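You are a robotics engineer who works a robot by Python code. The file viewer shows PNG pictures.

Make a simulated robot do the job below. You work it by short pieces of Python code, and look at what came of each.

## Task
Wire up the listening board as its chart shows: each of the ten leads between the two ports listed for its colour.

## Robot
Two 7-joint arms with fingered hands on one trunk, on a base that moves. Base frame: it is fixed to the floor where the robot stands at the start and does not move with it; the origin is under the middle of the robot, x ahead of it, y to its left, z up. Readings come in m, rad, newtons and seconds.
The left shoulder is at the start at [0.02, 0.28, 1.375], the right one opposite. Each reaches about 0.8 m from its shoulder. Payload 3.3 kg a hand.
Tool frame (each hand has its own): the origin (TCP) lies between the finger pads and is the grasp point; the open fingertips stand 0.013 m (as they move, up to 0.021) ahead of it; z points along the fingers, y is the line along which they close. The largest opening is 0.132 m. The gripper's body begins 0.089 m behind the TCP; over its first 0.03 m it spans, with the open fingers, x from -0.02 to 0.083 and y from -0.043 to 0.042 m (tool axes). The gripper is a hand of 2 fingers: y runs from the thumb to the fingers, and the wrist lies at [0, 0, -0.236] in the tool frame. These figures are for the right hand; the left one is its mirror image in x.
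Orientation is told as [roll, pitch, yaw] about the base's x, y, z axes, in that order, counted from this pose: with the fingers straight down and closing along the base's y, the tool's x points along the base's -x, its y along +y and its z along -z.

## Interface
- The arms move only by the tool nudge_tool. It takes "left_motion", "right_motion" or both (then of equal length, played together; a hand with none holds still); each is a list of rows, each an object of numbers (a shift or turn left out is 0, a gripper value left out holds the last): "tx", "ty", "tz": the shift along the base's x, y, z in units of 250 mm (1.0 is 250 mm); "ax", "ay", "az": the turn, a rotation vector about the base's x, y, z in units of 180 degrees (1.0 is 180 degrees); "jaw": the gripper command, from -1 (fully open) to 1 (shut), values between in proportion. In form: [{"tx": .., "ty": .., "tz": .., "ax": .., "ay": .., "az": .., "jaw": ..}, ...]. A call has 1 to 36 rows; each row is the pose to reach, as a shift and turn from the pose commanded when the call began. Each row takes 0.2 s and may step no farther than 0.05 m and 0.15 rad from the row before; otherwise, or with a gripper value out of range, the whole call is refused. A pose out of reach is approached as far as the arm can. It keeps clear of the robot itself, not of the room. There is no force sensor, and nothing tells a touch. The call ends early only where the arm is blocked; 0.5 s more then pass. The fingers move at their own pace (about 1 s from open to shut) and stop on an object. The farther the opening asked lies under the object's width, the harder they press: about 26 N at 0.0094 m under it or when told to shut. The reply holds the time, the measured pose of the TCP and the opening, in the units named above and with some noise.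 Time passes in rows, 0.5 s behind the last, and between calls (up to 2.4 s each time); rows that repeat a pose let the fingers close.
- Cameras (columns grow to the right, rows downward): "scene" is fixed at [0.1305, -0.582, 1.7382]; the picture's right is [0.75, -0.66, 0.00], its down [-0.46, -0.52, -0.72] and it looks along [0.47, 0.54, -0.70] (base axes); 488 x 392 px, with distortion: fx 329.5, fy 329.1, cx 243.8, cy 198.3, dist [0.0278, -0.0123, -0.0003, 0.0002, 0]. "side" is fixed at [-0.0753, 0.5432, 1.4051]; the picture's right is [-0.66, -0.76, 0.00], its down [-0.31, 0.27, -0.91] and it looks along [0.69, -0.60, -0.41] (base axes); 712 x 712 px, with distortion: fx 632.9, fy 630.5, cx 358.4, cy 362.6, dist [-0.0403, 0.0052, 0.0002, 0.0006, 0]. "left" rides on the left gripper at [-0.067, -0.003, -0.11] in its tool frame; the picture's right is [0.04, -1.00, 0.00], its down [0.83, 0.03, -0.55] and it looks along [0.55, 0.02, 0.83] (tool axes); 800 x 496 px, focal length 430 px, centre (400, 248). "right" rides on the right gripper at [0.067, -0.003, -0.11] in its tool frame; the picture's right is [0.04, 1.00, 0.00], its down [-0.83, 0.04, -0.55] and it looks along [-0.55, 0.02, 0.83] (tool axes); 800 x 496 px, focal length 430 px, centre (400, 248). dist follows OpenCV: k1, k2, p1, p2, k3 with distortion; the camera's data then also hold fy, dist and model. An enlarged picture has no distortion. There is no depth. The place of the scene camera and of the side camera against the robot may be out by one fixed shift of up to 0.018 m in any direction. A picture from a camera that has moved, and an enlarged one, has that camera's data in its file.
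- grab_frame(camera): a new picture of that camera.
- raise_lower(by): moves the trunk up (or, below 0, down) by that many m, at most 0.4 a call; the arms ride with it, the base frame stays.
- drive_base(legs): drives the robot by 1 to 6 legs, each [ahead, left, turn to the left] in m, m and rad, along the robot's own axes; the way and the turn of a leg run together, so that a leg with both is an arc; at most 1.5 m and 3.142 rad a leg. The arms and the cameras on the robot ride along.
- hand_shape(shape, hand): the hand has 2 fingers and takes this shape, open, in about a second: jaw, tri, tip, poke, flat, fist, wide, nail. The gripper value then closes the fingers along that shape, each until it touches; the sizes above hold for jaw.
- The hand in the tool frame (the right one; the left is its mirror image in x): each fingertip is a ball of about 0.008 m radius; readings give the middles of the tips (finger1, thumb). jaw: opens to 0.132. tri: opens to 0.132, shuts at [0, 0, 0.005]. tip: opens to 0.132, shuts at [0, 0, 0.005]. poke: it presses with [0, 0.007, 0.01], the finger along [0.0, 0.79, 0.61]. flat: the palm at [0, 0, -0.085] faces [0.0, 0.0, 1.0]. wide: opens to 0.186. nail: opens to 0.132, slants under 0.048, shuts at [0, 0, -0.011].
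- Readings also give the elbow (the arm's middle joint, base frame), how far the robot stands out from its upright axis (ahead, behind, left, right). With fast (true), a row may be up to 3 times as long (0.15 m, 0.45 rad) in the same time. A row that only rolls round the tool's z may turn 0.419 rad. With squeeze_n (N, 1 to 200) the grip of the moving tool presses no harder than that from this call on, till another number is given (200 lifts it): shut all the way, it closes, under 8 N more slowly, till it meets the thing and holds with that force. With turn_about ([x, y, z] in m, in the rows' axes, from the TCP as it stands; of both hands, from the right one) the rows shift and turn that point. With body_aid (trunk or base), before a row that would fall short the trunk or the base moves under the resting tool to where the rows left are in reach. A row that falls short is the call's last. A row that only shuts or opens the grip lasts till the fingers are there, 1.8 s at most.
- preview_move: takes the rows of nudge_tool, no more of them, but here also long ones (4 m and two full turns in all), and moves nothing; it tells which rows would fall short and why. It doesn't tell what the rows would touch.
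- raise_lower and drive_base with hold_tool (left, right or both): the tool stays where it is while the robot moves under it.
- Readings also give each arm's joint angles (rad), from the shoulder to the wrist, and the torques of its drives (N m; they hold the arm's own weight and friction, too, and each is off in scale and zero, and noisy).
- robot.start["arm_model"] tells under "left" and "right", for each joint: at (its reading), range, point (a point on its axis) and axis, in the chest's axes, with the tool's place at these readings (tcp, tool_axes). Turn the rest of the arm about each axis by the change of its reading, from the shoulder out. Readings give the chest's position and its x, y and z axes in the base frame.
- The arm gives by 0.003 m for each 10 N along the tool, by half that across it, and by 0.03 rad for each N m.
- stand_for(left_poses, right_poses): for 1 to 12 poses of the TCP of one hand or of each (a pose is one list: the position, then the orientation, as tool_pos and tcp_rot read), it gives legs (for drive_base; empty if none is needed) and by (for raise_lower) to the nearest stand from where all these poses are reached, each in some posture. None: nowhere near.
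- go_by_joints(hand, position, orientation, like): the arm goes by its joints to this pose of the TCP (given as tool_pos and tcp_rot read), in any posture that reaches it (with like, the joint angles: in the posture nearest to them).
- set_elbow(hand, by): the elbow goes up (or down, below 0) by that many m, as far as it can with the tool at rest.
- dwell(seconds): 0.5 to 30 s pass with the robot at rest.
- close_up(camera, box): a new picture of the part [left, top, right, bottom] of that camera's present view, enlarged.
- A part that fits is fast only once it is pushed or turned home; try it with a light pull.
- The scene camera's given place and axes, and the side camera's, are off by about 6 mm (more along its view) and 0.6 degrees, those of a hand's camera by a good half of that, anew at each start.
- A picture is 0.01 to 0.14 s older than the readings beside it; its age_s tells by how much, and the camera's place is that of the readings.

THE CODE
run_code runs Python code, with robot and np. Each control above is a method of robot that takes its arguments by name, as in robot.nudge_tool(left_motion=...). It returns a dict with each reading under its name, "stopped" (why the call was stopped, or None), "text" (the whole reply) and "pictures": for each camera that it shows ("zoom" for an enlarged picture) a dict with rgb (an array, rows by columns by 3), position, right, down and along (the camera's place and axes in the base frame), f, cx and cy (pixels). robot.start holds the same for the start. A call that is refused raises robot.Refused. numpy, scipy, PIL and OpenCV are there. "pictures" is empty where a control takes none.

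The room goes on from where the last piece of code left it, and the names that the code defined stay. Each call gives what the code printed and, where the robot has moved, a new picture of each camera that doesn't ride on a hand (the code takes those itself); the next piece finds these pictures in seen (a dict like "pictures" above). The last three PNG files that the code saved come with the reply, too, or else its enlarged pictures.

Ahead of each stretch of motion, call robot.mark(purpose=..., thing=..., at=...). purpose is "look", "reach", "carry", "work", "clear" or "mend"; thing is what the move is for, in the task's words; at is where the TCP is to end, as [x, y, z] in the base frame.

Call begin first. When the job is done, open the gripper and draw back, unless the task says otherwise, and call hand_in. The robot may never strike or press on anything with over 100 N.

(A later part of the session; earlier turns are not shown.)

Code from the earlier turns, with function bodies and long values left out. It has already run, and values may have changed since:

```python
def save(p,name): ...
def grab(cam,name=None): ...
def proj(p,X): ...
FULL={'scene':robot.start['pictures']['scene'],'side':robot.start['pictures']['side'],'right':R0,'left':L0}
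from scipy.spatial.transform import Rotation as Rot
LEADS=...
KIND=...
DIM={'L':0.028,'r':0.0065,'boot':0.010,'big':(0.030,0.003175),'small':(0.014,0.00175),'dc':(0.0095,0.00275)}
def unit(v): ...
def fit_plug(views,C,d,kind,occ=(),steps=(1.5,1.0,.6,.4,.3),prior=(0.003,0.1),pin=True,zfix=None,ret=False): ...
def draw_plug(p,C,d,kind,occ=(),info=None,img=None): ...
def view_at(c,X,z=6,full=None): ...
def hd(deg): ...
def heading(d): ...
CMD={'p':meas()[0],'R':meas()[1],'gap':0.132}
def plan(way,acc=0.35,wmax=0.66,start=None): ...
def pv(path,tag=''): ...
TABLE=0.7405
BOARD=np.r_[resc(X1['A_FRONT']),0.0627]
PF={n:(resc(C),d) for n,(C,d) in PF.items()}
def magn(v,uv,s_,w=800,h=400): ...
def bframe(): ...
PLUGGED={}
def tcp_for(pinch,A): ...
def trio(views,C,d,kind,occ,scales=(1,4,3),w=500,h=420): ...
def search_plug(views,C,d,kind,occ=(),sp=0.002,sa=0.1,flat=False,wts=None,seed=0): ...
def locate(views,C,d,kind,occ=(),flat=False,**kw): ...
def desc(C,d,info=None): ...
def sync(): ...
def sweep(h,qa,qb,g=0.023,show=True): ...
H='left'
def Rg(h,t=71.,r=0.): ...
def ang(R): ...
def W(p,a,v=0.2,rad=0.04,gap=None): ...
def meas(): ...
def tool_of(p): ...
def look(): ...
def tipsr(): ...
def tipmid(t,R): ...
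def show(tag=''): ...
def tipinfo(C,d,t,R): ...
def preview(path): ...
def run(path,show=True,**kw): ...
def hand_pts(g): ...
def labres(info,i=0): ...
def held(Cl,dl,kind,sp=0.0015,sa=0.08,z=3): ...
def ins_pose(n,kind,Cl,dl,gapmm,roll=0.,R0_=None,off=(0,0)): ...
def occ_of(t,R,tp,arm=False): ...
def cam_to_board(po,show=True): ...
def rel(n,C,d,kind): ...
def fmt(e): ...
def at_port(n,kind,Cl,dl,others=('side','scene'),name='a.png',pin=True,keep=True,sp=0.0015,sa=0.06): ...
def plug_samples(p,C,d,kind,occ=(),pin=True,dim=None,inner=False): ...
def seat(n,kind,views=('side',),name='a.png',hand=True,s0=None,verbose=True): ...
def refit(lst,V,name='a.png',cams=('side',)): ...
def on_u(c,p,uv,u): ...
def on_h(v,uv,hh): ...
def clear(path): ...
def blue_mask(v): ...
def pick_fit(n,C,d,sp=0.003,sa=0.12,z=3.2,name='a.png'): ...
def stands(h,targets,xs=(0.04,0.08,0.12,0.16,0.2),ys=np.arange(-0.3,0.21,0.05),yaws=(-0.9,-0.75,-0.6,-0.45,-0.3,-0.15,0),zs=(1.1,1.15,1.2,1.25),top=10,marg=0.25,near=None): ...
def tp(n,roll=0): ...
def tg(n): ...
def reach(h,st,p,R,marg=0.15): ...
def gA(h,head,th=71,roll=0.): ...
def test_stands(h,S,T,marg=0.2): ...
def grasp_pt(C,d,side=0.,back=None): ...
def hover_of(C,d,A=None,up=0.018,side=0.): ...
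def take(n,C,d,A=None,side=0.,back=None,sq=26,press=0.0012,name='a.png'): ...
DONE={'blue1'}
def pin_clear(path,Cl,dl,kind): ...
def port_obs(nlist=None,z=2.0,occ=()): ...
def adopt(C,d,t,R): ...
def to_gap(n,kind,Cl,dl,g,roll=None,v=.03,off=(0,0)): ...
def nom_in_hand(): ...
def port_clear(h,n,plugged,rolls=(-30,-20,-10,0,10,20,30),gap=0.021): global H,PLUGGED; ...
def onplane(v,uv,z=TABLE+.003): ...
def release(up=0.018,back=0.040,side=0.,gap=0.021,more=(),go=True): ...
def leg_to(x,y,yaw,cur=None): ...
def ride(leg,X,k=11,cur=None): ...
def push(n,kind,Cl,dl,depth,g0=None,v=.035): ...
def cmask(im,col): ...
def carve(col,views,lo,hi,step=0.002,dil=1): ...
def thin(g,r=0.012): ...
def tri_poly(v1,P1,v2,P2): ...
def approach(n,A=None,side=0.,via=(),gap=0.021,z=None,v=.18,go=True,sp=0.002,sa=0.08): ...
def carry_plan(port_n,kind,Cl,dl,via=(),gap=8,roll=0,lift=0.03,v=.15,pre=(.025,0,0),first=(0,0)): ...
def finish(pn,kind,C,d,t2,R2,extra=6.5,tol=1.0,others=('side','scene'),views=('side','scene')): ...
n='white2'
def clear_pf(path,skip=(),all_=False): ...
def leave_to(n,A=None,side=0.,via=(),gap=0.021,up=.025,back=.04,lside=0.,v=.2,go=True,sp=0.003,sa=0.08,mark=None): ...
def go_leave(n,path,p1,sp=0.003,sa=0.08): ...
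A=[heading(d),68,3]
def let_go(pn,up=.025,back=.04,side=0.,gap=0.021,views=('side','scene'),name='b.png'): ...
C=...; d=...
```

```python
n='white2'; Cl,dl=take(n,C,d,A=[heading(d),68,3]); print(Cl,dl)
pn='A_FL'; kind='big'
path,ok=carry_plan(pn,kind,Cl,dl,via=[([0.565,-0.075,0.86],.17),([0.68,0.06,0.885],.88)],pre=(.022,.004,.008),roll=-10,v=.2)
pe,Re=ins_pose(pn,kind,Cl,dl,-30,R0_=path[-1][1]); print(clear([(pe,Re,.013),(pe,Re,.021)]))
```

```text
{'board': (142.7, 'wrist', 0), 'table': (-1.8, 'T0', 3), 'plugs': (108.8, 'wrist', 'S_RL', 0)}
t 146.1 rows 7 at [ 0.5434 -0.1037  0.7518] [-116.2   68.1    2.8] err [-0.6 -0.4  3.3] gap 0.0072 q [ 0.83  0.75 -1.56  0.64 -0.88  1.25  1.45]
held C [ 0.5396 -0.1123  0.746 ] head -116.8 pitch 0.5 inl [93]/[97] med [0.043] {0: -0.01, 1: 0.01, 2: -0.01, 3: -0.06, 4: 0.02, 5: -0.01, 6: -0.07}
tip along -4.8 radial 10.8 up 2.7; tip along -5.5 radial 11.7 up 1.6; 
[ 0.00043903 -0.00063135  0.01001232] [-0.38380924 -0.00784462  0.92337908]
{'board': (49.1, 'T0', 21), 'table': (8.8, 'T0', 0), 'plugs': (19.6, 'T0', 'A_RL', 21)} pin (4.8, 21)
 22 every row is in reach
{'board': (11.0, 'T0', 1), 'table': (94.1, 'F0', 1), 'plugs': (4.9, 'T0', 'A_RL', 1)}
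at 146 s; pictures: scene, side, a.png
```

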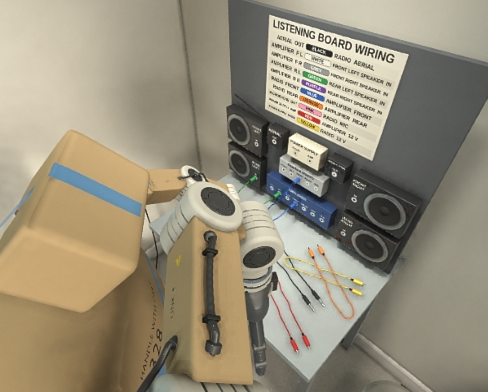

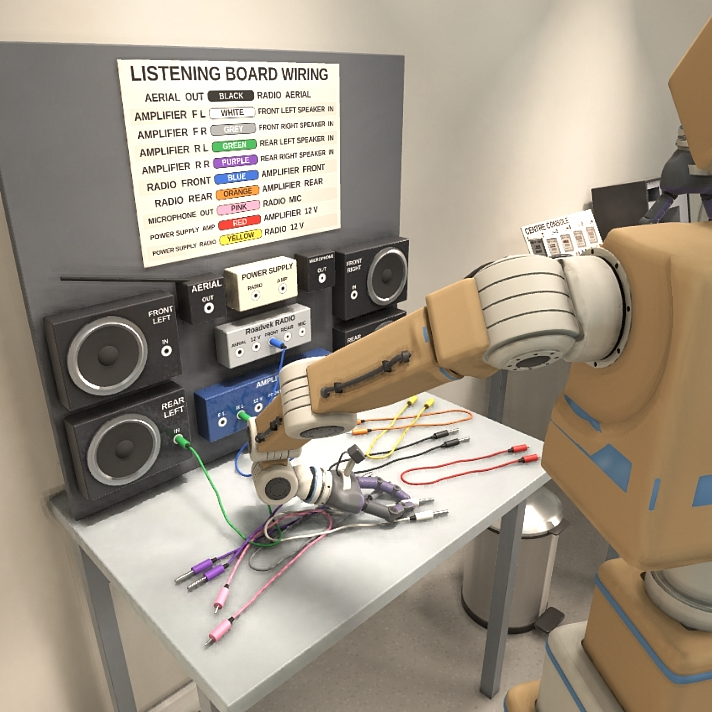

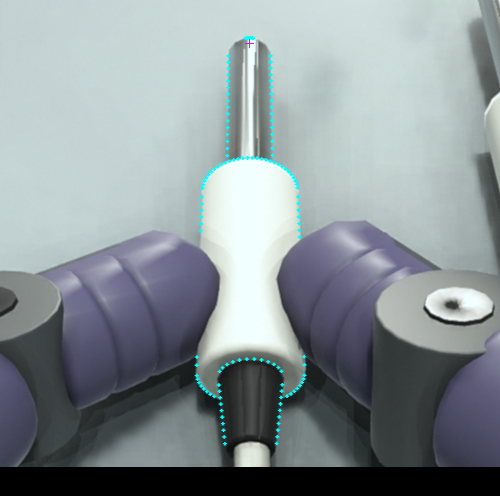

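```python
def carry(pn,kind,path,Cl,dl,**kw):
    col=[c for c,v in LEADS.items() if pn in v][0]
    robot.mark(purpose='carry',thing=f'{col} lead to port {PNAME[pn]}',at=[float(x) for x in ins_pose(pn,kind,Cl,dl,-DIM[kind][0]*1000,R0_=path[-1][1])[0]]); run(path)
    for c in ('side','scene'): FULL[c]=grab(c)
    return at_port(pn,kind,Cl,dl,sa=0.1,**kw)
PNAME={'A_FL':'AMPLIFIER FL','A_FR':'AMPLIFIER FR','A_RL':'AMPLIFIER RL','A_RR':'AMPLIFIER RR','A_12':'AMPLIFIER 12 V','A_FRONT':'AMPLIFIER FRONT','A_REAR':'AMPLIFIER REAR','R_AER':'RADIO AERIAL','R_12':'RADIO 12 V','R_FRONT':'RADIO FRONT','R_REAR':'RADIO REAR','R_MIC':'RADIO MIC','P_AMP':'POWER SUPPLY AMP','P_RADIO':'POWER SUPPLY RADIO','AER':'AERIAL OUT','MIC':'MICROPHONE OUT','S_FL':'FRONT LEFT SPEAKER IN','S_FR':'FRONT RIGHT SPEAKER IN','S_RL':'REAR LEFT SPEAKER IN','S_RR':'REAR RIGHT SPEAKER IN'}
C,d,t2,R2,e1=carry(pn,kind,path,Cl,dl)
```

```text
t 151.6 rows 22 at [0.778  0.0674 0.8426] [ 4.  67.  -9.8] err [ 1.   0.1 -3.8] gap 0.0 q [-0.12  0.34  0.26  1.74  0.11 -0.58  2.14]
ports ['A_FL', 'A_12', 'A_REAR'] cam shift [ 1.3 -0.9 -0.8  0.1  0.  -1. ] rms 0.4
hand only: gap 7.5 left 0.68 up 8.52 yaw -2.7 pitch 14.9 [21] [21]
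joint:     gap 8.1 left 0.94 up 8.93 yaw -4.4 pitch 14.7 [17, 6, 3] [18, 9, 8] [0.02, 0.093, 0.34]
tip along -4.4 radial 3.8 up 3.5; tip along -3.6 radial 9.3 up 4.2;
at 154 s; pictures: scene, side, a.png
```

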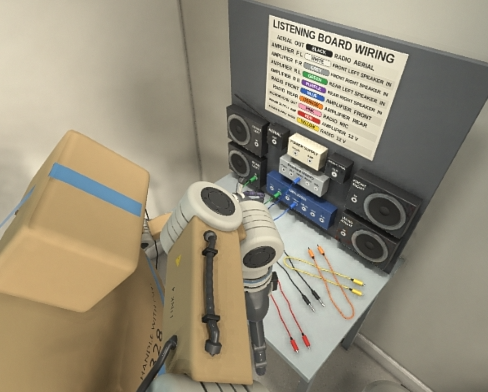

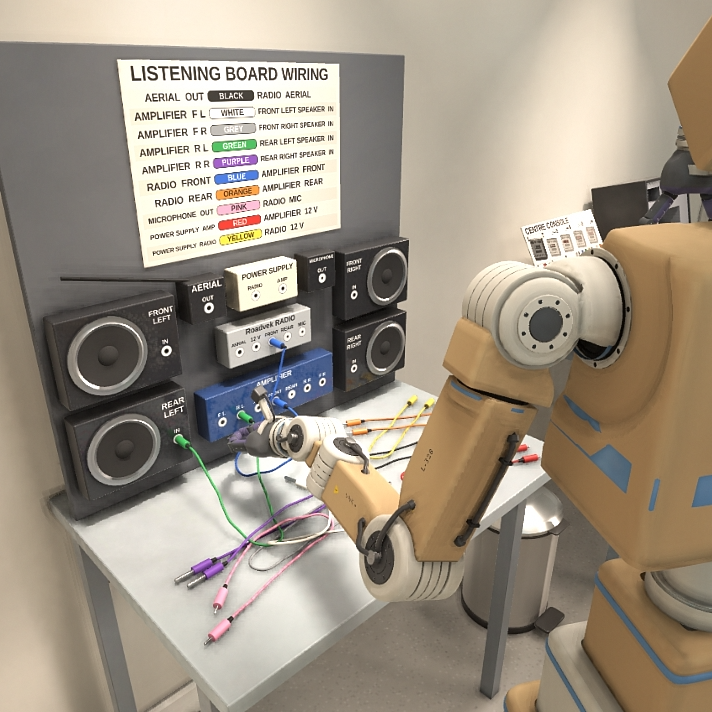

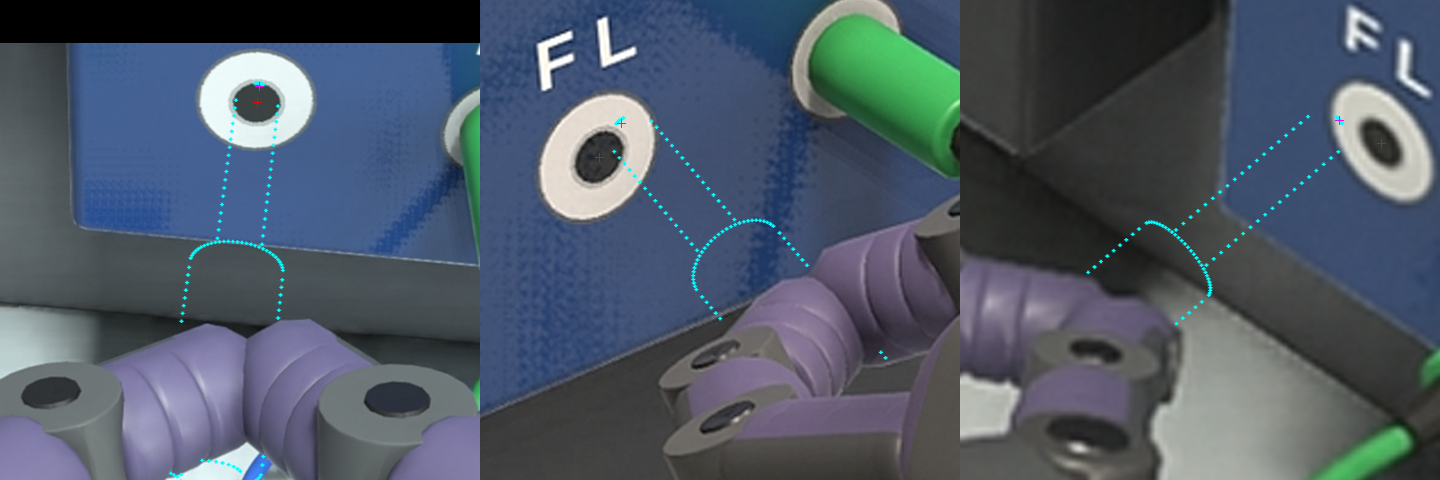

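```python
V=view_at('side',np.array([0.64,0.06,TABLE]),4); save(V['rgb'],'a.png')
FULL['right']=grab('right'); Vr=view_at('right',np.array([0.6,-0.05,TABLE]),3); save(Vr['rgb'],'b.png'); save(FULL['left']['rgb'],'c.png')
```

```text
at 154 s; pictures: a.png, b.png, c.png
```

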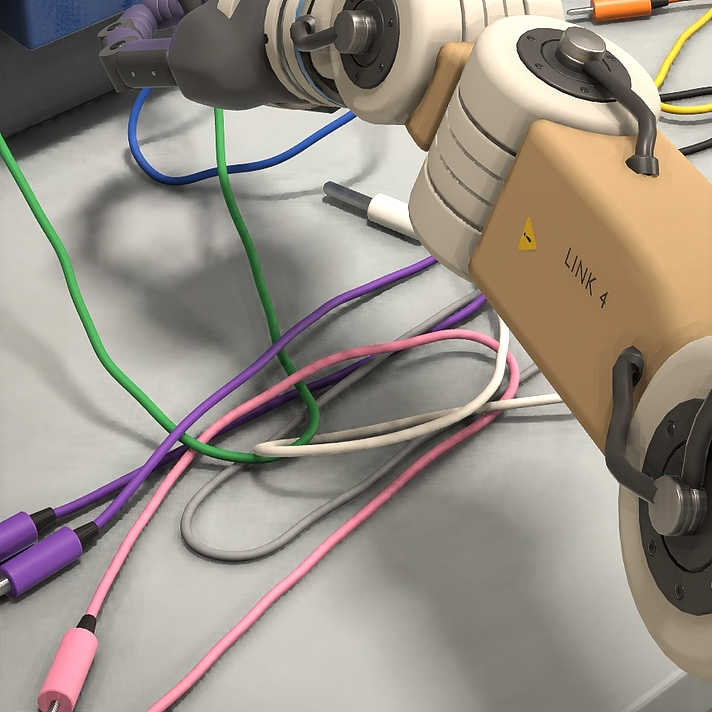

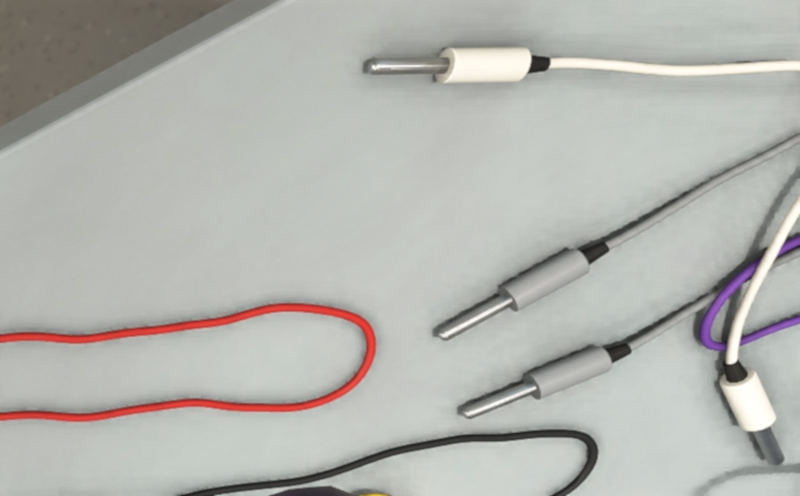

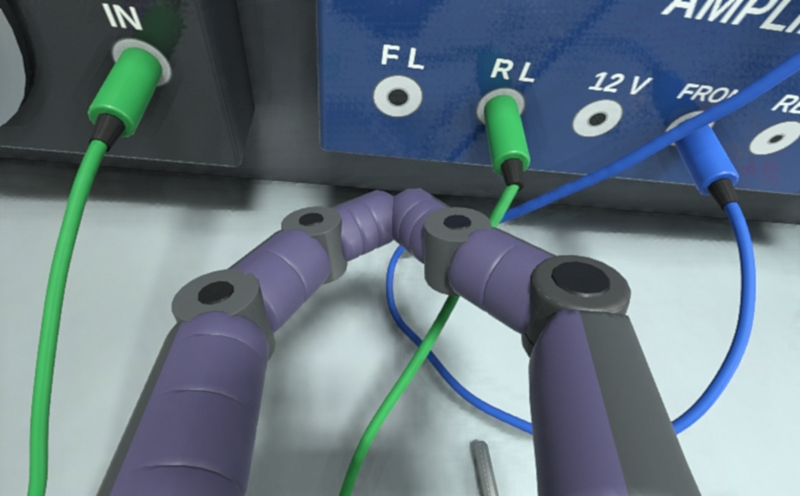

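```python
F=onplane(V,(375,207),TABLE+.0065); Tp=onplane(V,(326,189),TABLE+.0065); d0=unit(Tp-F); C0=F-.015*d0; print(C0,heading(d0))
p,t,R=look(); w=view_at('side',C0,6); C,d,info=locate([w],C0,d0,'big',occ_of(t,R,tipsr(),True),flat=True,sp=0.002,sa=0.1); print(desc(C,d,info)); 
w2=view_at('right',C0,6); C2,d2,info=locate([w2],C0-[.004,-.002,0],d0,'big',(),flat=True,sp=0.003,sa=0.1); print(desc(C2,d2,info))
save(np.hstack([draw_plug(w,C,d,'big',())[108:604],draw_plug(w2,C2,d2,'big',())]),'a.png')
ts=np.array([look()[1] for i in range(8)]); print(ts.mean(0),ts.std(0))
```

```text
[ 0.69954475 -0.00653398  0.7459019 ] 18.706788776511168
C [ 0.6992 -0.0061  0.7459] head 16.2 pitch 0.3 inl [71]/[73] med [0.027]
C [ 0.6974 -0.008   0.7459] head 16.1 pitch -0.0 inl [102]/[123] med [0.062]
[0.77653821 0.06846693 0.84455643] [0. 0. 0.]
at 154 s; pictures: a.png
```

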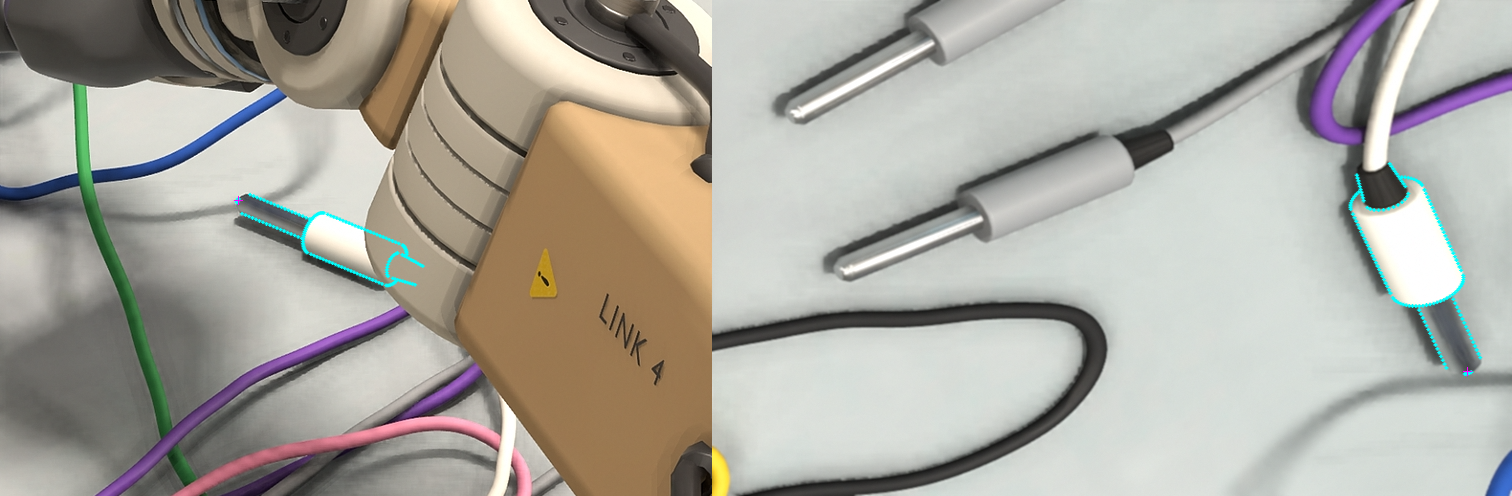

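```python
PF['white2']=(C,d); n='white2'
def approach(n,A=None,side=0.,via=(),gap=0.021,z=None,v=.18,go=True,sp=0.002,sa=0.08,purpose='reach',high=.03):
    C,d=PF[n]; t,R=sync(); A=list(A or [heading(d),71,0]); h0=via[-1]['a'][0] if via else ang(R)[0]; A[0]=h0+(A[0]-h0+180)%360-180
    ph,A=hover_of(C,d,A,side=side); p1=tcp_for(grasp_pt(C,d,side),A)
    path=plan(list(via)+[W(ph+[0,0,high]-.004*hd(A[0]),A,v=v,rad=.03,gap=gap),W(ph,A,v=.08)]); print(clear(path),clear_pf(path+[(p1,Rg(*A),gap)],[n])); ok=pv((path+[(p1,Rg(*A),gap)])[:36])
    if not(go and ok): return path
    robot.mark(purpose=purpose,thing=n[:-1]+' lead, plug',at=[float(x) for x in p1]); run(path)
    for c in ('side','scene'): FULL[c]=grab(c)
    C,d,info=pick_fit(n,C,d,sp=sp,sa=sa,z=2.4 if KIND[n[:-1]]=='big' else 3.0); t,R=show(); return C,d
C,d=approach(n,A=[heading(d),72,0],via=[W([0.70,0.03,0.85],[10,70,-4],v=.15,rad=.04,gap=0.021)],purpose='mend')
```

```text
{'board': (56.4, 'T0', 0), 'table': (18.3, 'T0', 7), 'plugs': (22.2, 'T0', 'A_RL', 0)} [(4.3, 'T2', 'grey2', 8), (10.8, 'palm', 'grey1', 8)]
 9 every row is in reach
t 156.1 rows 8 at [ 0.6848 -0.0104  0.7685] [16.3 72.3 -0.4] err [ 1.  -0.5  1.1] gap 0.0209 q [-0.08 -0.11 -0.03  1.52  0.8  -0.11  1.62]
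white2 C [ 0.6992 -0.0071  0.7459] head 16.3 pitch 0.4 inl [115]/[121] med [0.025]
 pic [ 0.6848 -0.0117  0.7678] [16.2 72.3 -0.4] err [ 1.  -1.7  0.4] tips [[18.1, 5.1], [-19.0, 5.0]]
at 156 s; pictures: scene, side, a.png
```

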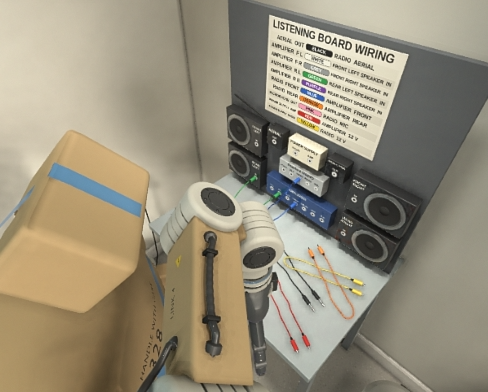

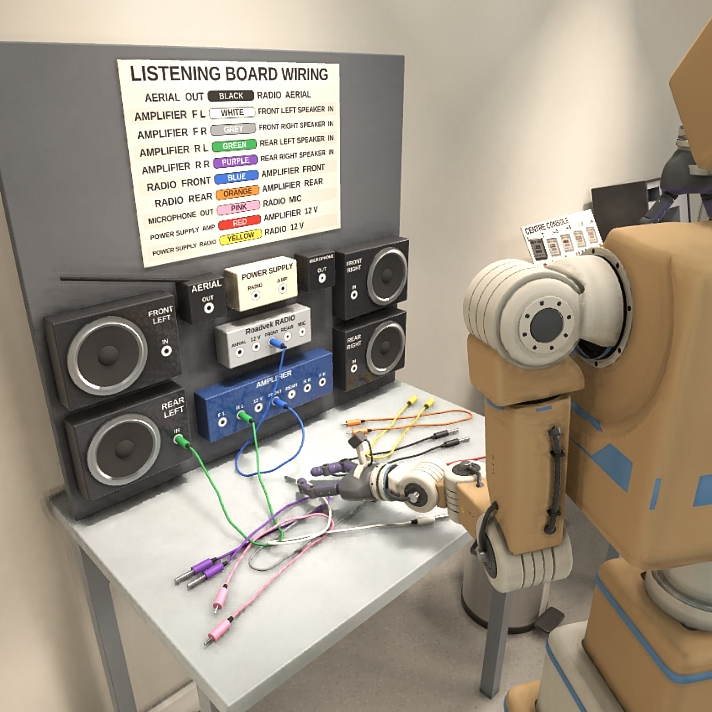

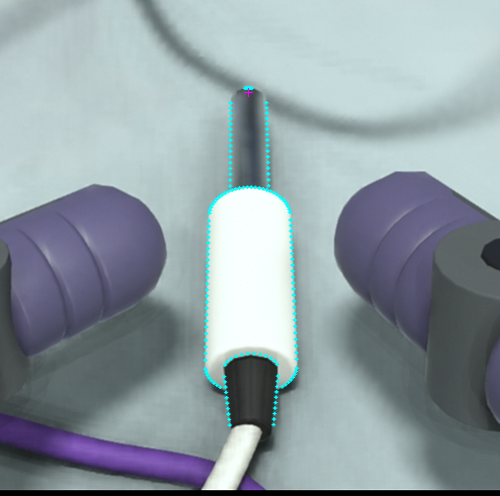

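```python
def level_fit(C,d,k,z=None):
    """plug lying level, seen from the hand: its pose with free height"""
    p,t,R=look(); occ=occ_of(t,R,tipsr()); v=view_at(H,C+(DIM[k][0]-.012)/2*d,z or (3 if k!='big' else 2.5))
    C1,d1=search_plug([v],C,d,k,occ,sp=[.002,.0015,.0015],sa=.03); d1=unit(d1*[1,1,0]); best=None
    C1,d1,info=fit_plug([v],C1,d1,k,occ,steps=(.5,.4,.3,.3),prior=(0.004,0.01)); return C1,d1,info,t,R,v,occ
def down(n,C,d,A=None,side=0.,back=None,press=0.0028):
    k=KIND[n[:-1]]; t,R=sync(); A=A or [heading(d),72,0]; A=[ang(R)[0]+(A[0]-ang(R)[0]+180)%360-180]+list(A[1:]); G=grasp_pt(C,d,side,back)-[0,0,press]; p1=tcp_for(G,A); g=CMD['gap']
    path=plan([W(p1+[0,0,.011],A,v=.05,rad=.005),W(p1,A,v=.025)]); c=clear(path); assert c['board'][0]>1.5,c
    run(path); C1,d1,info,t,R,v,occ=level_fit(C,d,k); print('down',desc(C1,d1,info)); tipinfo(C1,d1,t,R); tm=tipmid(t,R); print('pad above axis',round((tm-C1)[2]*1000,1),'pad above table by pose',round((tm[2]-TABLE)*1000,1),round((tipmid(*meas())[2]-TABLE)*1000,1))
    m=magn(v,proj(v,C1+.005*d),1,500,496); save(draw_plug(m,C1,d1,k,occ),'b.png'); return C1,d1,(tm-C1)[2]*1000
C1,d1,up=down(n,C,d)
```

```text
t 157.3 rows 4 at [ 0.6901 -0.0096  0.7493] [16.3 72.1 -0.1] err [ 1.5 -0.1  2.7] gap 0.021 q [-0.05 -0.11 -0.01  1.4   0.78 -0.06  1.67]
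down C [ 0.6992 -0.005   0.746 ] head 16.3 pitch 0.0 inl [113]/[121] med [0.028]
tip along -5.4 radial 18.3 up 0.8; tip along -5.6 radial 18.9 up 0.7; 
pad above axis 0.7 pad above table by pose 7.3 8.2
at 157 s; pictures: scene, side, b.png
```

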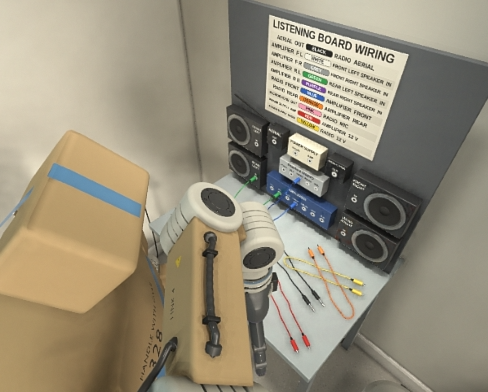

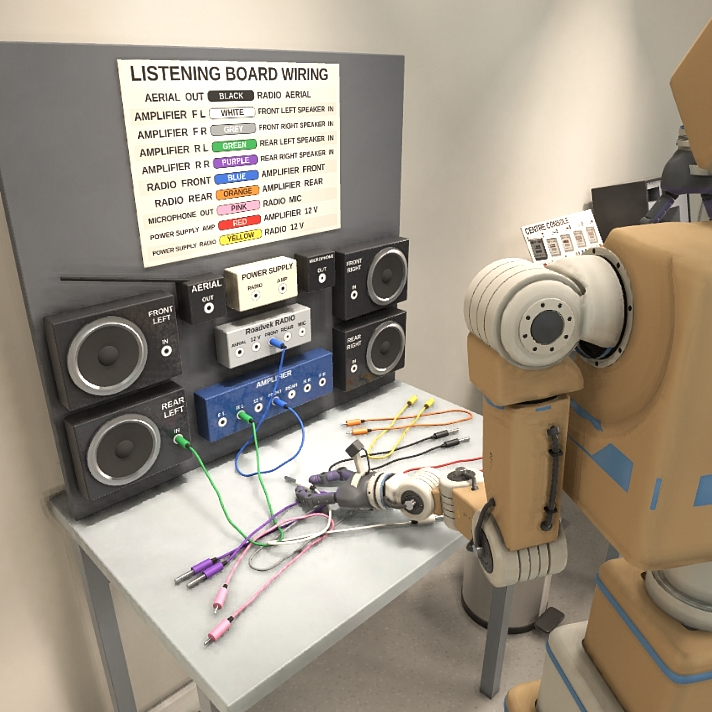

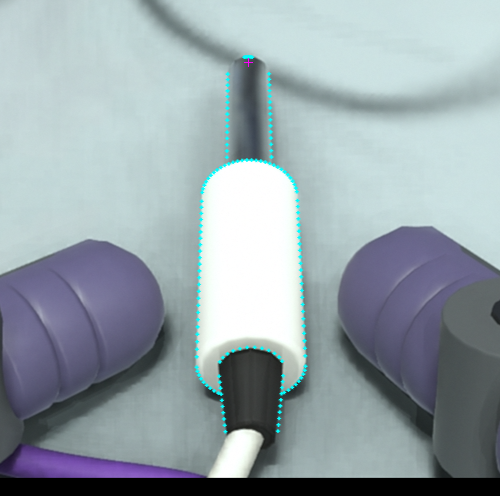

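```python
def close_on(n,C,d,sq=26,name='b.png'):
    k=KIND[n[:-1]]; run([(CMD['p'],CMD['R'],0.0)]*2,squeeze_n=sq); p,t,R=look(); occ=occ_of(t,R,tipsr())
    v=view_at(H,C+(DIM[k][0]-.012)/2*d,3 if k!='big' else 2.5)
    C1,d1=search_plug([v],C,d,k,occ,sp=[.002,.002,.0007],sa=.04); C1,d1,info=fit_plug([v],C1,unit(d1*[1,1,0]),k,occ,steps=(.5,.4,.3,.3),prior=(0.002,0.015))
    print('held',desc(C1,d1,info)); tipinfo(C1,d1,t,R); m=magn(v,proj(v,C1+.005*d),1,500,496); save(draw_plug(m,C1,d1,k,occ),name)
    return (C1-t)@R,d1@R
Cl,dl=close_on(n,C1,d1); print(Cl,dl)
path,ok=carry_plan(pn,kind,Cl,dl,via=[([0.665,0.015,0.83],.3),([0.70,0.07,0.87],.9)],pre=(.018,.004,.008),roll=-10,first=(-.016,-.002),lift=0.022)
```

```text
t 158.4 rows 2 at [ 0.6899 -0.0091  0.7492] [16.1 72.  -0.1] err [1.3 0.4 2.6] gap 0.0038 q [-0.05 -0.11 -0.01  1.4   0.78 -0.06  1.67]
held C [ 0.6984 -0.0063  0.7453] head 17.0 pitch 1.1 inl [87]/[90] med [0.024]
tip along -3.9 radial 12.5 up 1.4; tip along -4.6 radial 11.6 up 1.6; 
[0.00001616 0.00146987 0.01021855] [-0.32441184  0.01494376  0.94579789]
{'board': (49.7, 'F0', 10), 'table': (6.5, 'T0', 0), 'plugs': (18.4, 'T0', 'A_RL', 10)} pin (4.8, 10)
 11 every row is in reach
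at 159 s; pictures: scene, side, b.png
```

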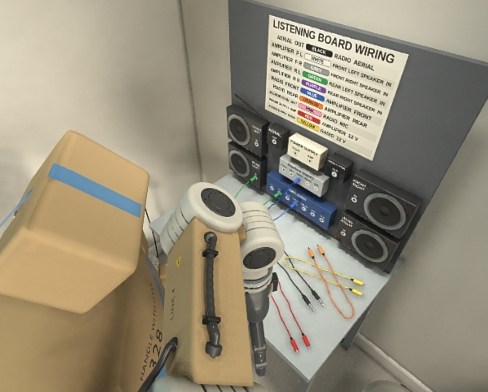

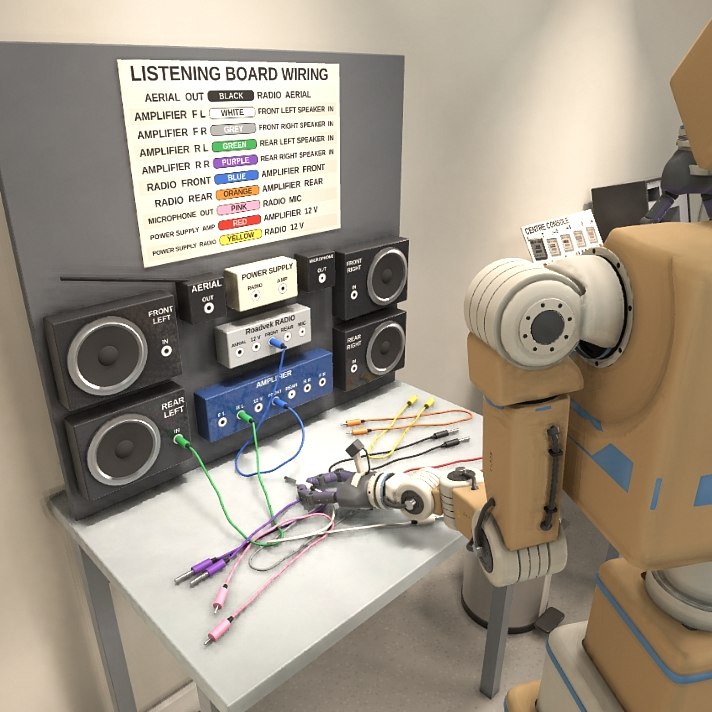

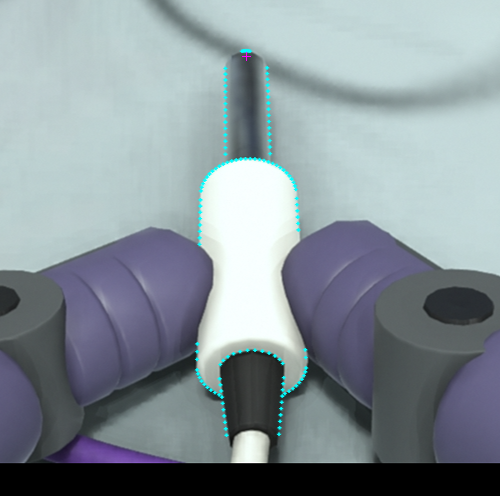

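```python
def carry_plan(port_n,kind,Cl,dl,via=(),gap=8,roll=0,lift=0.03,v=.15,pre=(.025,0,0),first=(0,0)):
    b,M=bframe(); t,R=CMD['p'],CMD['R']; R0=Rot.from_rotvec(np.radians(roll)*M[0]).as_matrix()@Rg(np.degrees(BOARD[3]),71,0)
    pi,Ri=ins_pose(port_n,kind,Cl,dl,gap,R0_=R0); Ai=ang(Ri); A0=ang(R); Ai[0]=A0[0]+(Ai[0]-A0[0]+180)%360-180
    way=[W(t+[0,0,.007],A0,v=.04,rad=.003),W(t+[first[0],first[1],lift],A0,v=.07,rad=.02)]+[W(p_,A0+(Ai-A0)*f,v=v,rad=.05) for p_,f in via]+[W(pi-pre[0]*M[0]+pre[1]*M[1]+pre[2]*M[2],Ai,v=v,rad=.02),W(pi,Ai,v=.05)]
    path=plan(way); pe,Re=ins_pose(port_n,kind,Cl,dl,-DIM[kind][0]*1000,R0_=Ri); print(clear(path[2:]),'pin',pin_clear(path,Cl,dl,kind),'seated',clear([(pe,Re,.013),(pe,Re,.021)]).get('plugs')); ok=pv(path[:36]); return path,ok
CMD['p']=CMD['p']-[0,0,.002]
path,ok=carry_plan(pn,kind,Cl,dl,via=[([0.665,0.015,0.83],.3),([0.70,0.07,0.87],.9)],pre=(.018,.004,.008),roll=-10,first=(-.016,-.002),lift=0.025)
assert ok
C,d,t2,R2,e1=carry(pn,kind,path,Cl,dl)
```

```text
{'board': (49.7, 'F0', 9), 'table': (28.6, 'F0', 0), 'plugs': (18.4, 'T0', 'A_RL', 9)} pin (4.8, 11) seated (3.2, 'T0', 'A_RL', 1)
 12 every row is in reach
t 161.4 rows 12 at [0.7753 0.0669 0.8454] [ 2.7 70.9 -9.8] err [-1.2  1.7 -0.5] gap 0.0037 q [-0.16  0.39  0.17  1.72  0.22 -0.48  2.17]
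ports ['A_FL', 'A_12', 'A_REAR'] cam shift [-0.2 -0.4  0.3  0.5  0.  -1.2] rms 0.3
hand only: gap 7.8 left -1.50 up -1.67 yaw -2.2 pitch 1.5 [91] [100]
joint:     gap 8.6 left -1.47 up -1.91 yaw -2.3 pitch -0.1 [77, 58, 35] [90, 90, 90] [0.029, 0.075, 0.209]
tip along -4.8 radial 12.3 up 0.3; tip along -5.4 radial 11.4 up 4.5;
at 161 s; pictures: scene, side, a.png
```

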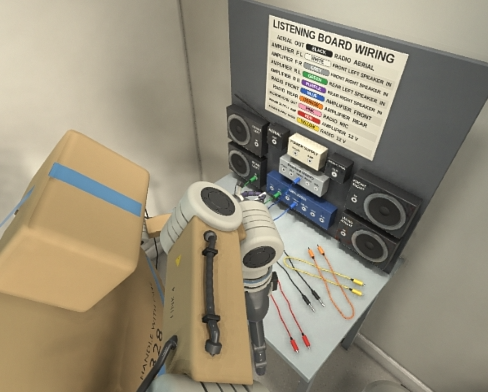

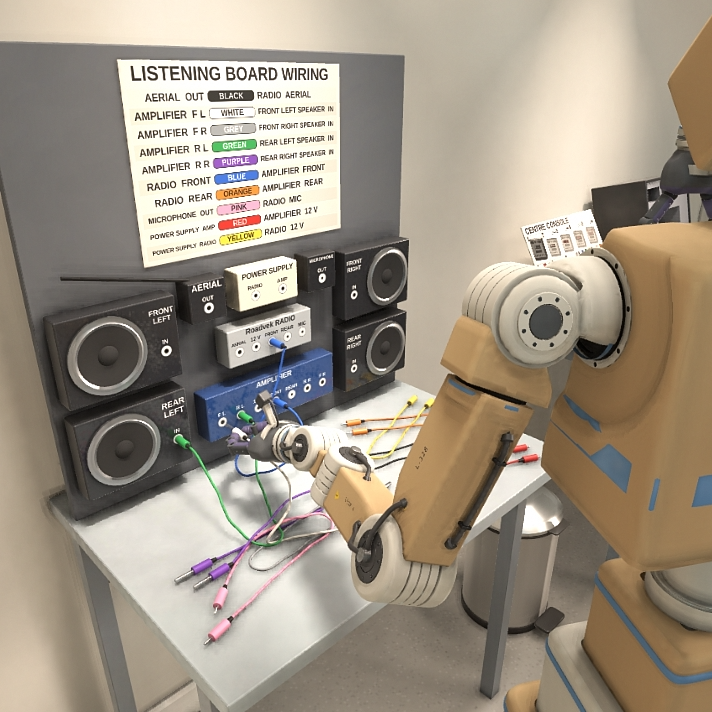

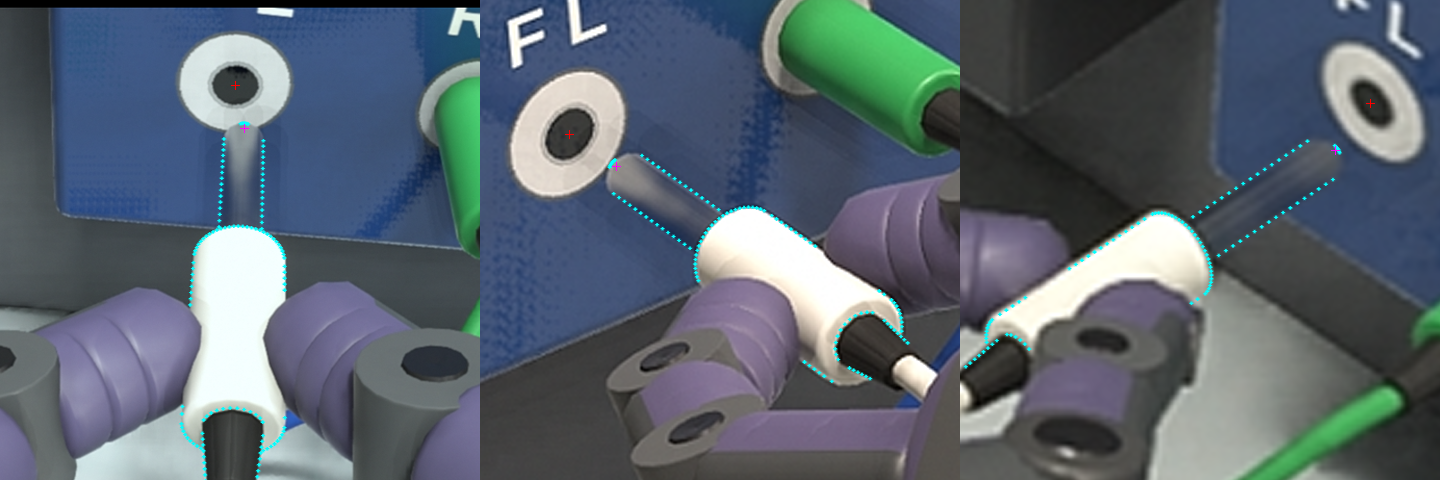

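```python
Cl,dl,ok=finish(pn,kind,C,d,t2,R2,extra=7.5)
```

```text
{'board': (44.1, 'T0', 2), 'table': (94.3, 'F0', 0), 'plugs': (15.4, 'T0', 'A_RL', 2)}
t 162.4 rows 3 at [0.7812 0.0649 0.8457] [ 5.2 70.7 -9.8] err [-0.5 -0.3 -1.2] gap 0.0039 q [-0.12  0.37  0.15  1.71  0.28 -0.51  2.13]
ports ['A_FL', 'A_12', 'A_REAR'] cam shift [-0.7 -0.4 -0.2  0.   0.1 -0.7] rms 0.9
hand only: gap 2.7 left -0.03 up -0.99 yaw 0.3 pitch -0.0 [86] [91]
joint:     gap 3.1 left -0.04 up -0.75 yaw 0.1 pitch -0.6 [69, 63, 50] [86, 102, 101] [0.051, 0.077, 0.128]
tip along -4.5 radial 12.1 up -0.4; tip along -5.0 radial 11.5 up 3.9; 
tip changed in hand by 0.54
{'board': (3.8, 'T0', 7), 'table': (94.8, 'F0', 0), 'plugs': (2.7, 'T0', 'A_RL', 7)}
t 164.7 rows 8 at [0.8173 0.0687 0.8466] [ 5.1 71.2 -9.7] err [-4.7  1.3  0.4] gap 0.0046 q [-0.    0.41  0.14  1.56  0.23 -0.47  2.17]
A_FL stands out by mm [-0.1, -0.7, -0.2]
 pic [0.817  0.0683 0.8467] [ 5.1 71.  -9.7] err [-4.9  0.9  0.5] tips [[13.8, 5.9], [-9.0, 4.6]]
at 166 s; pictures: scene, side, b.png, a.png
```

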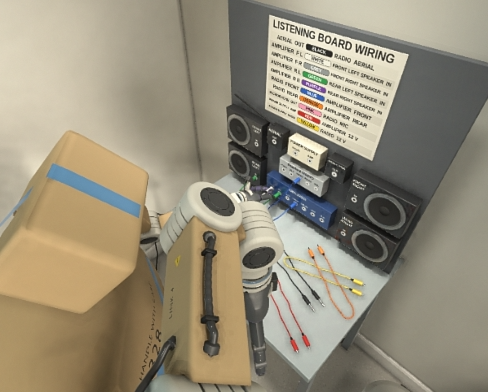

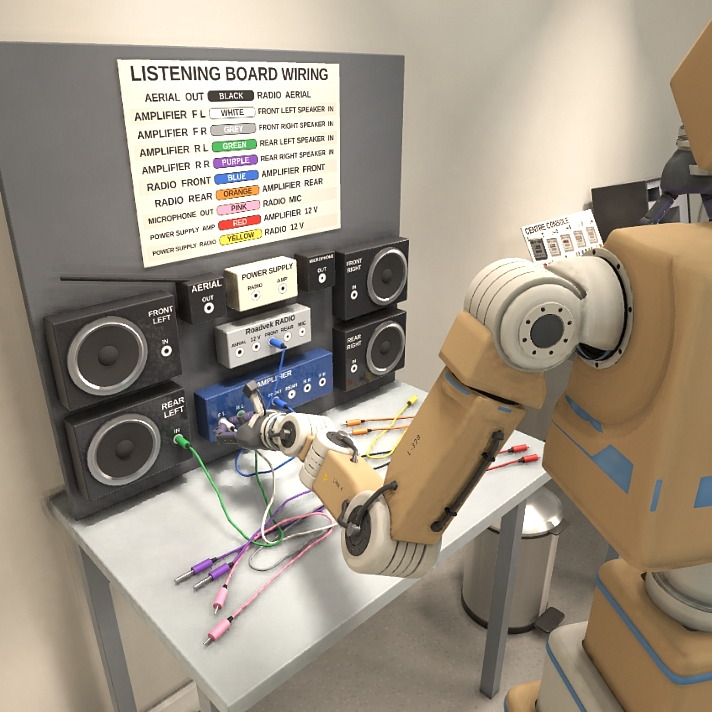

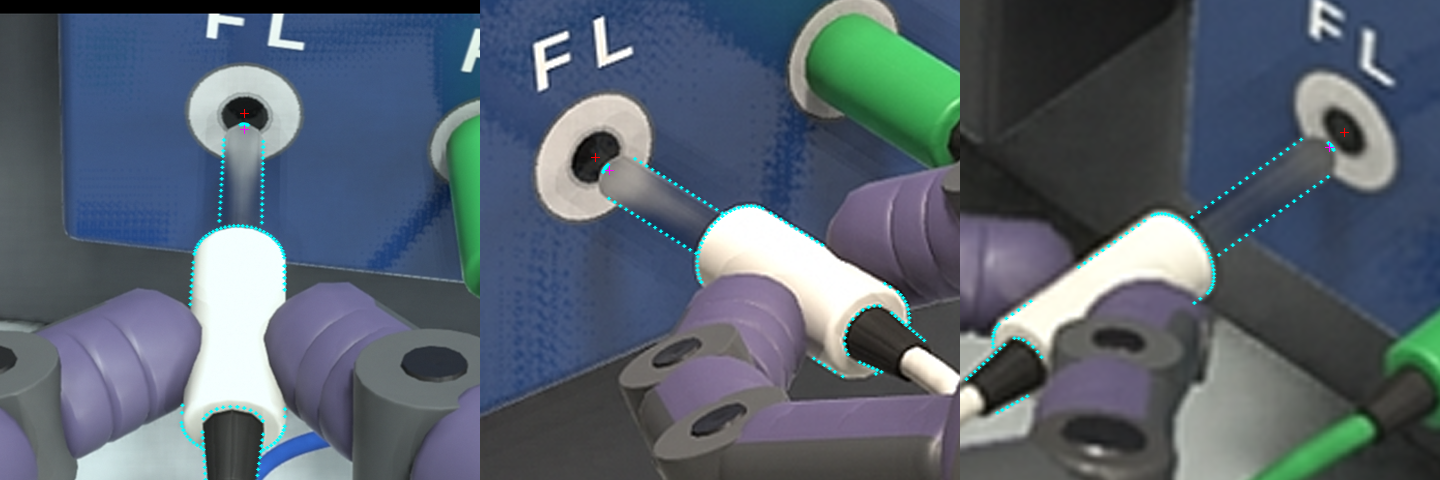

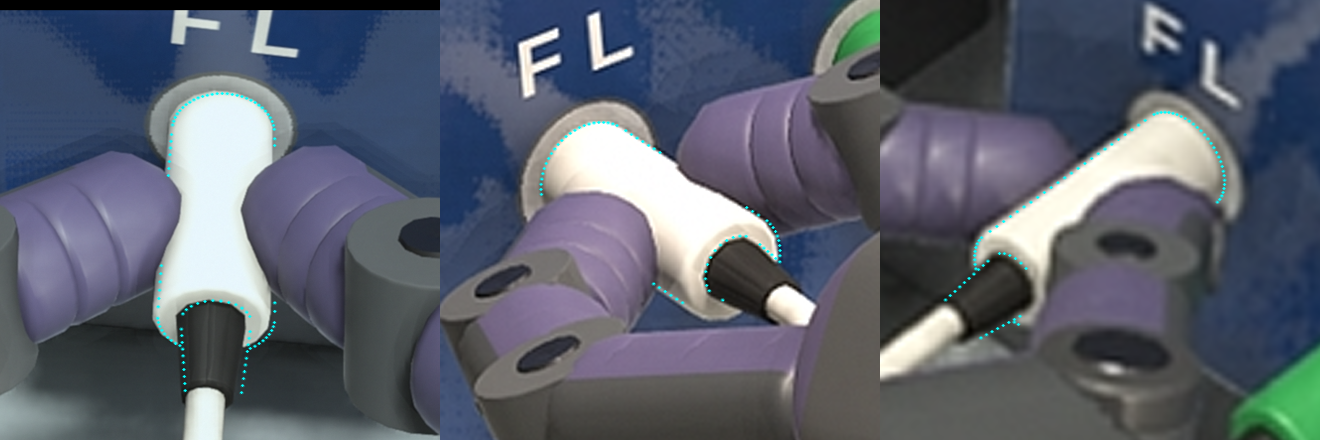

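```python
DONE.add('white2'); let_go('A_FL',up=.028)
FULL['right']=grab('right')
def relocate(ns,cams=('right',),sp=0.003,sa=0.1,name='a.png'):
    out=[]
    for n in ns:
        C,d=PF[n]; k=KIND[n[:-1]]; vw=[view_at(c,C,6) for c in cams]; C,d,info=locate(vw,C,d,k,flat=True,sp=sp,sa=sa); PF[n]=(C,d); print(n,desc(C,d,info)); out.append(trio(vw[:1],C,d,k,(),(.8,),300,260))
    save(np.hstack(out),name)
relocate(['white1','grey1','grey2'])
```

```text
lag 4.7 {'board': (7.7, 'T0', 0), 'table': (94.2, 'F0', 0), 'plugs': (1.4, 'F0', 'A_FL', 0)}
t 171.0 rows 7 at [0.7778 0.067  0.8765] [ 5.3 71.2 -9.9] err [-0.2  2.3  2.3] gap 0.0222 q [-0.14  0.39  0.17  1.81  0.28 -0.59  2.13]
A_FL stands out by mm [-0.4, -0.5, -1.5]
white1 C [ 0.5032 -0.1074  0.7459] head -115.8 pitch 0.1 inl [97]/[103] med [0.037]
grey1 C [ 0.5931 -0.0875  0.7459] head -80.9 pitch -0.0 inl [44]/[54] med [0.031]
grey2 C [ 0.646  -0.0811  0.7459] head -88.8 pitch 0.2 inl [107]/[113] med [0.032]
at 171 s; pictures: scene, side, b.png, a.png
```

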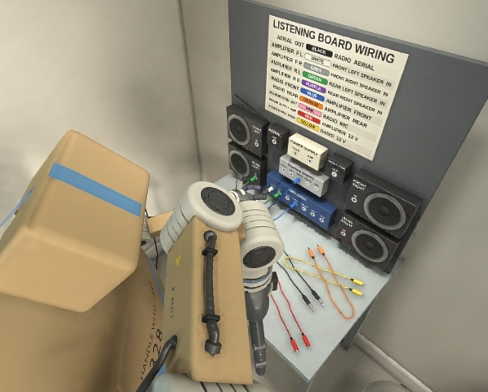

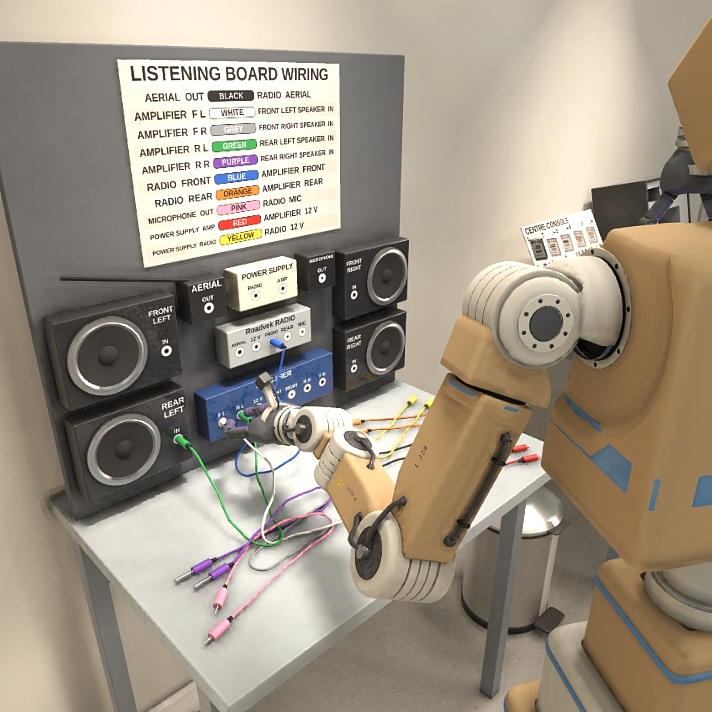

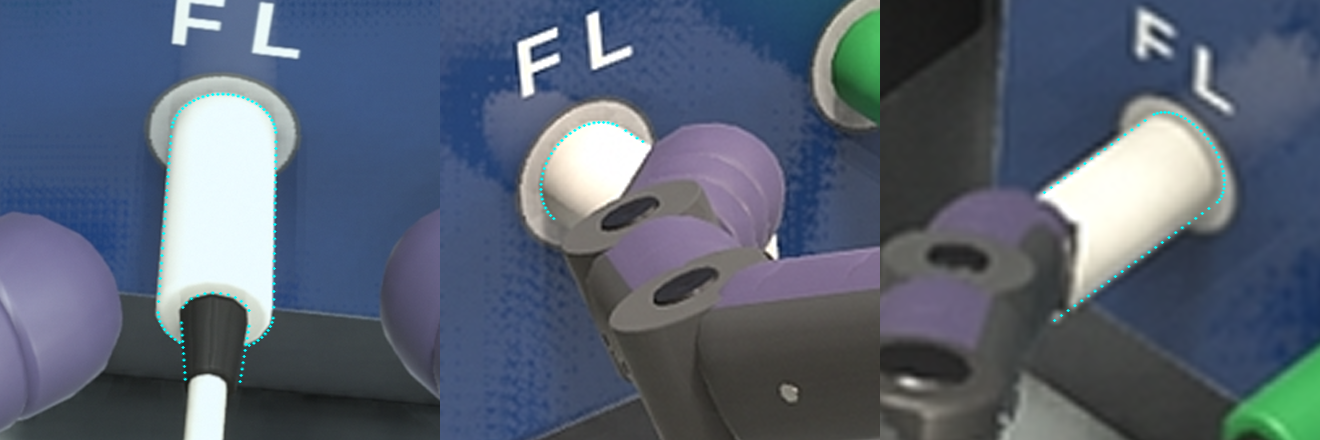

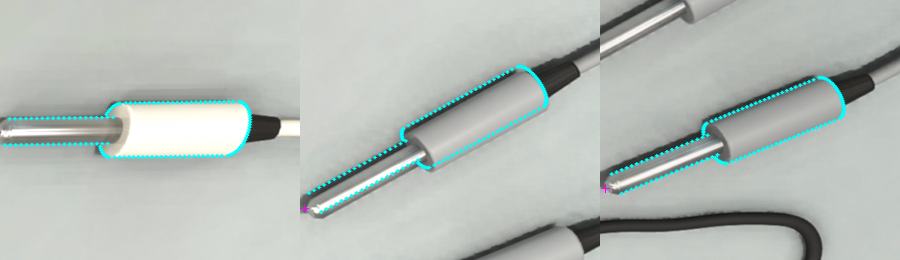

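```python
n='white1'
C,d=approach(n,A=[heading(PF[n][1]),71,0],via=[W([0.69,0.05,0.905],[-10,71,-6],v=.2,rad=.05),W([0.545,-0.07,0.885],[-92,71,0],v=.2,rad=.05)],sp=0.003)
```

```text
{'board': (55.7, 'T0', 0), 'table': (18.3, 'T0', 20), 'plugs': (31.2, 'F0', 'A_FL', 0)} [(12.9, 'F1', 'grey1', 21), (63.2, 'F2', 'grey2', 21)]
 22 every row is in reach
t 175.7 rows 21 at [ 0.5097 -0.0933  0.765 ] [-115.7   71.4    0.1] err [-0.9  0.1 -2.5] gap 0.0222 q [ 0.69  0.88 -1.32  0.88 -0.98  1.13  1.43]
white1 C [ 0.5036 -0.1066  0.7459] head -115.6 pitch 0.3 inl [113]/[115] med [0.027]
 pic [ 0.509  -0.0951  0.7658] [-115.6   71.4    0.2] err [-1.7 -1.7 -1.6] tips [[19.1, 5.0], [-19.6, 4.6]]
at 176 s; pictures: scene, side, a.png
```

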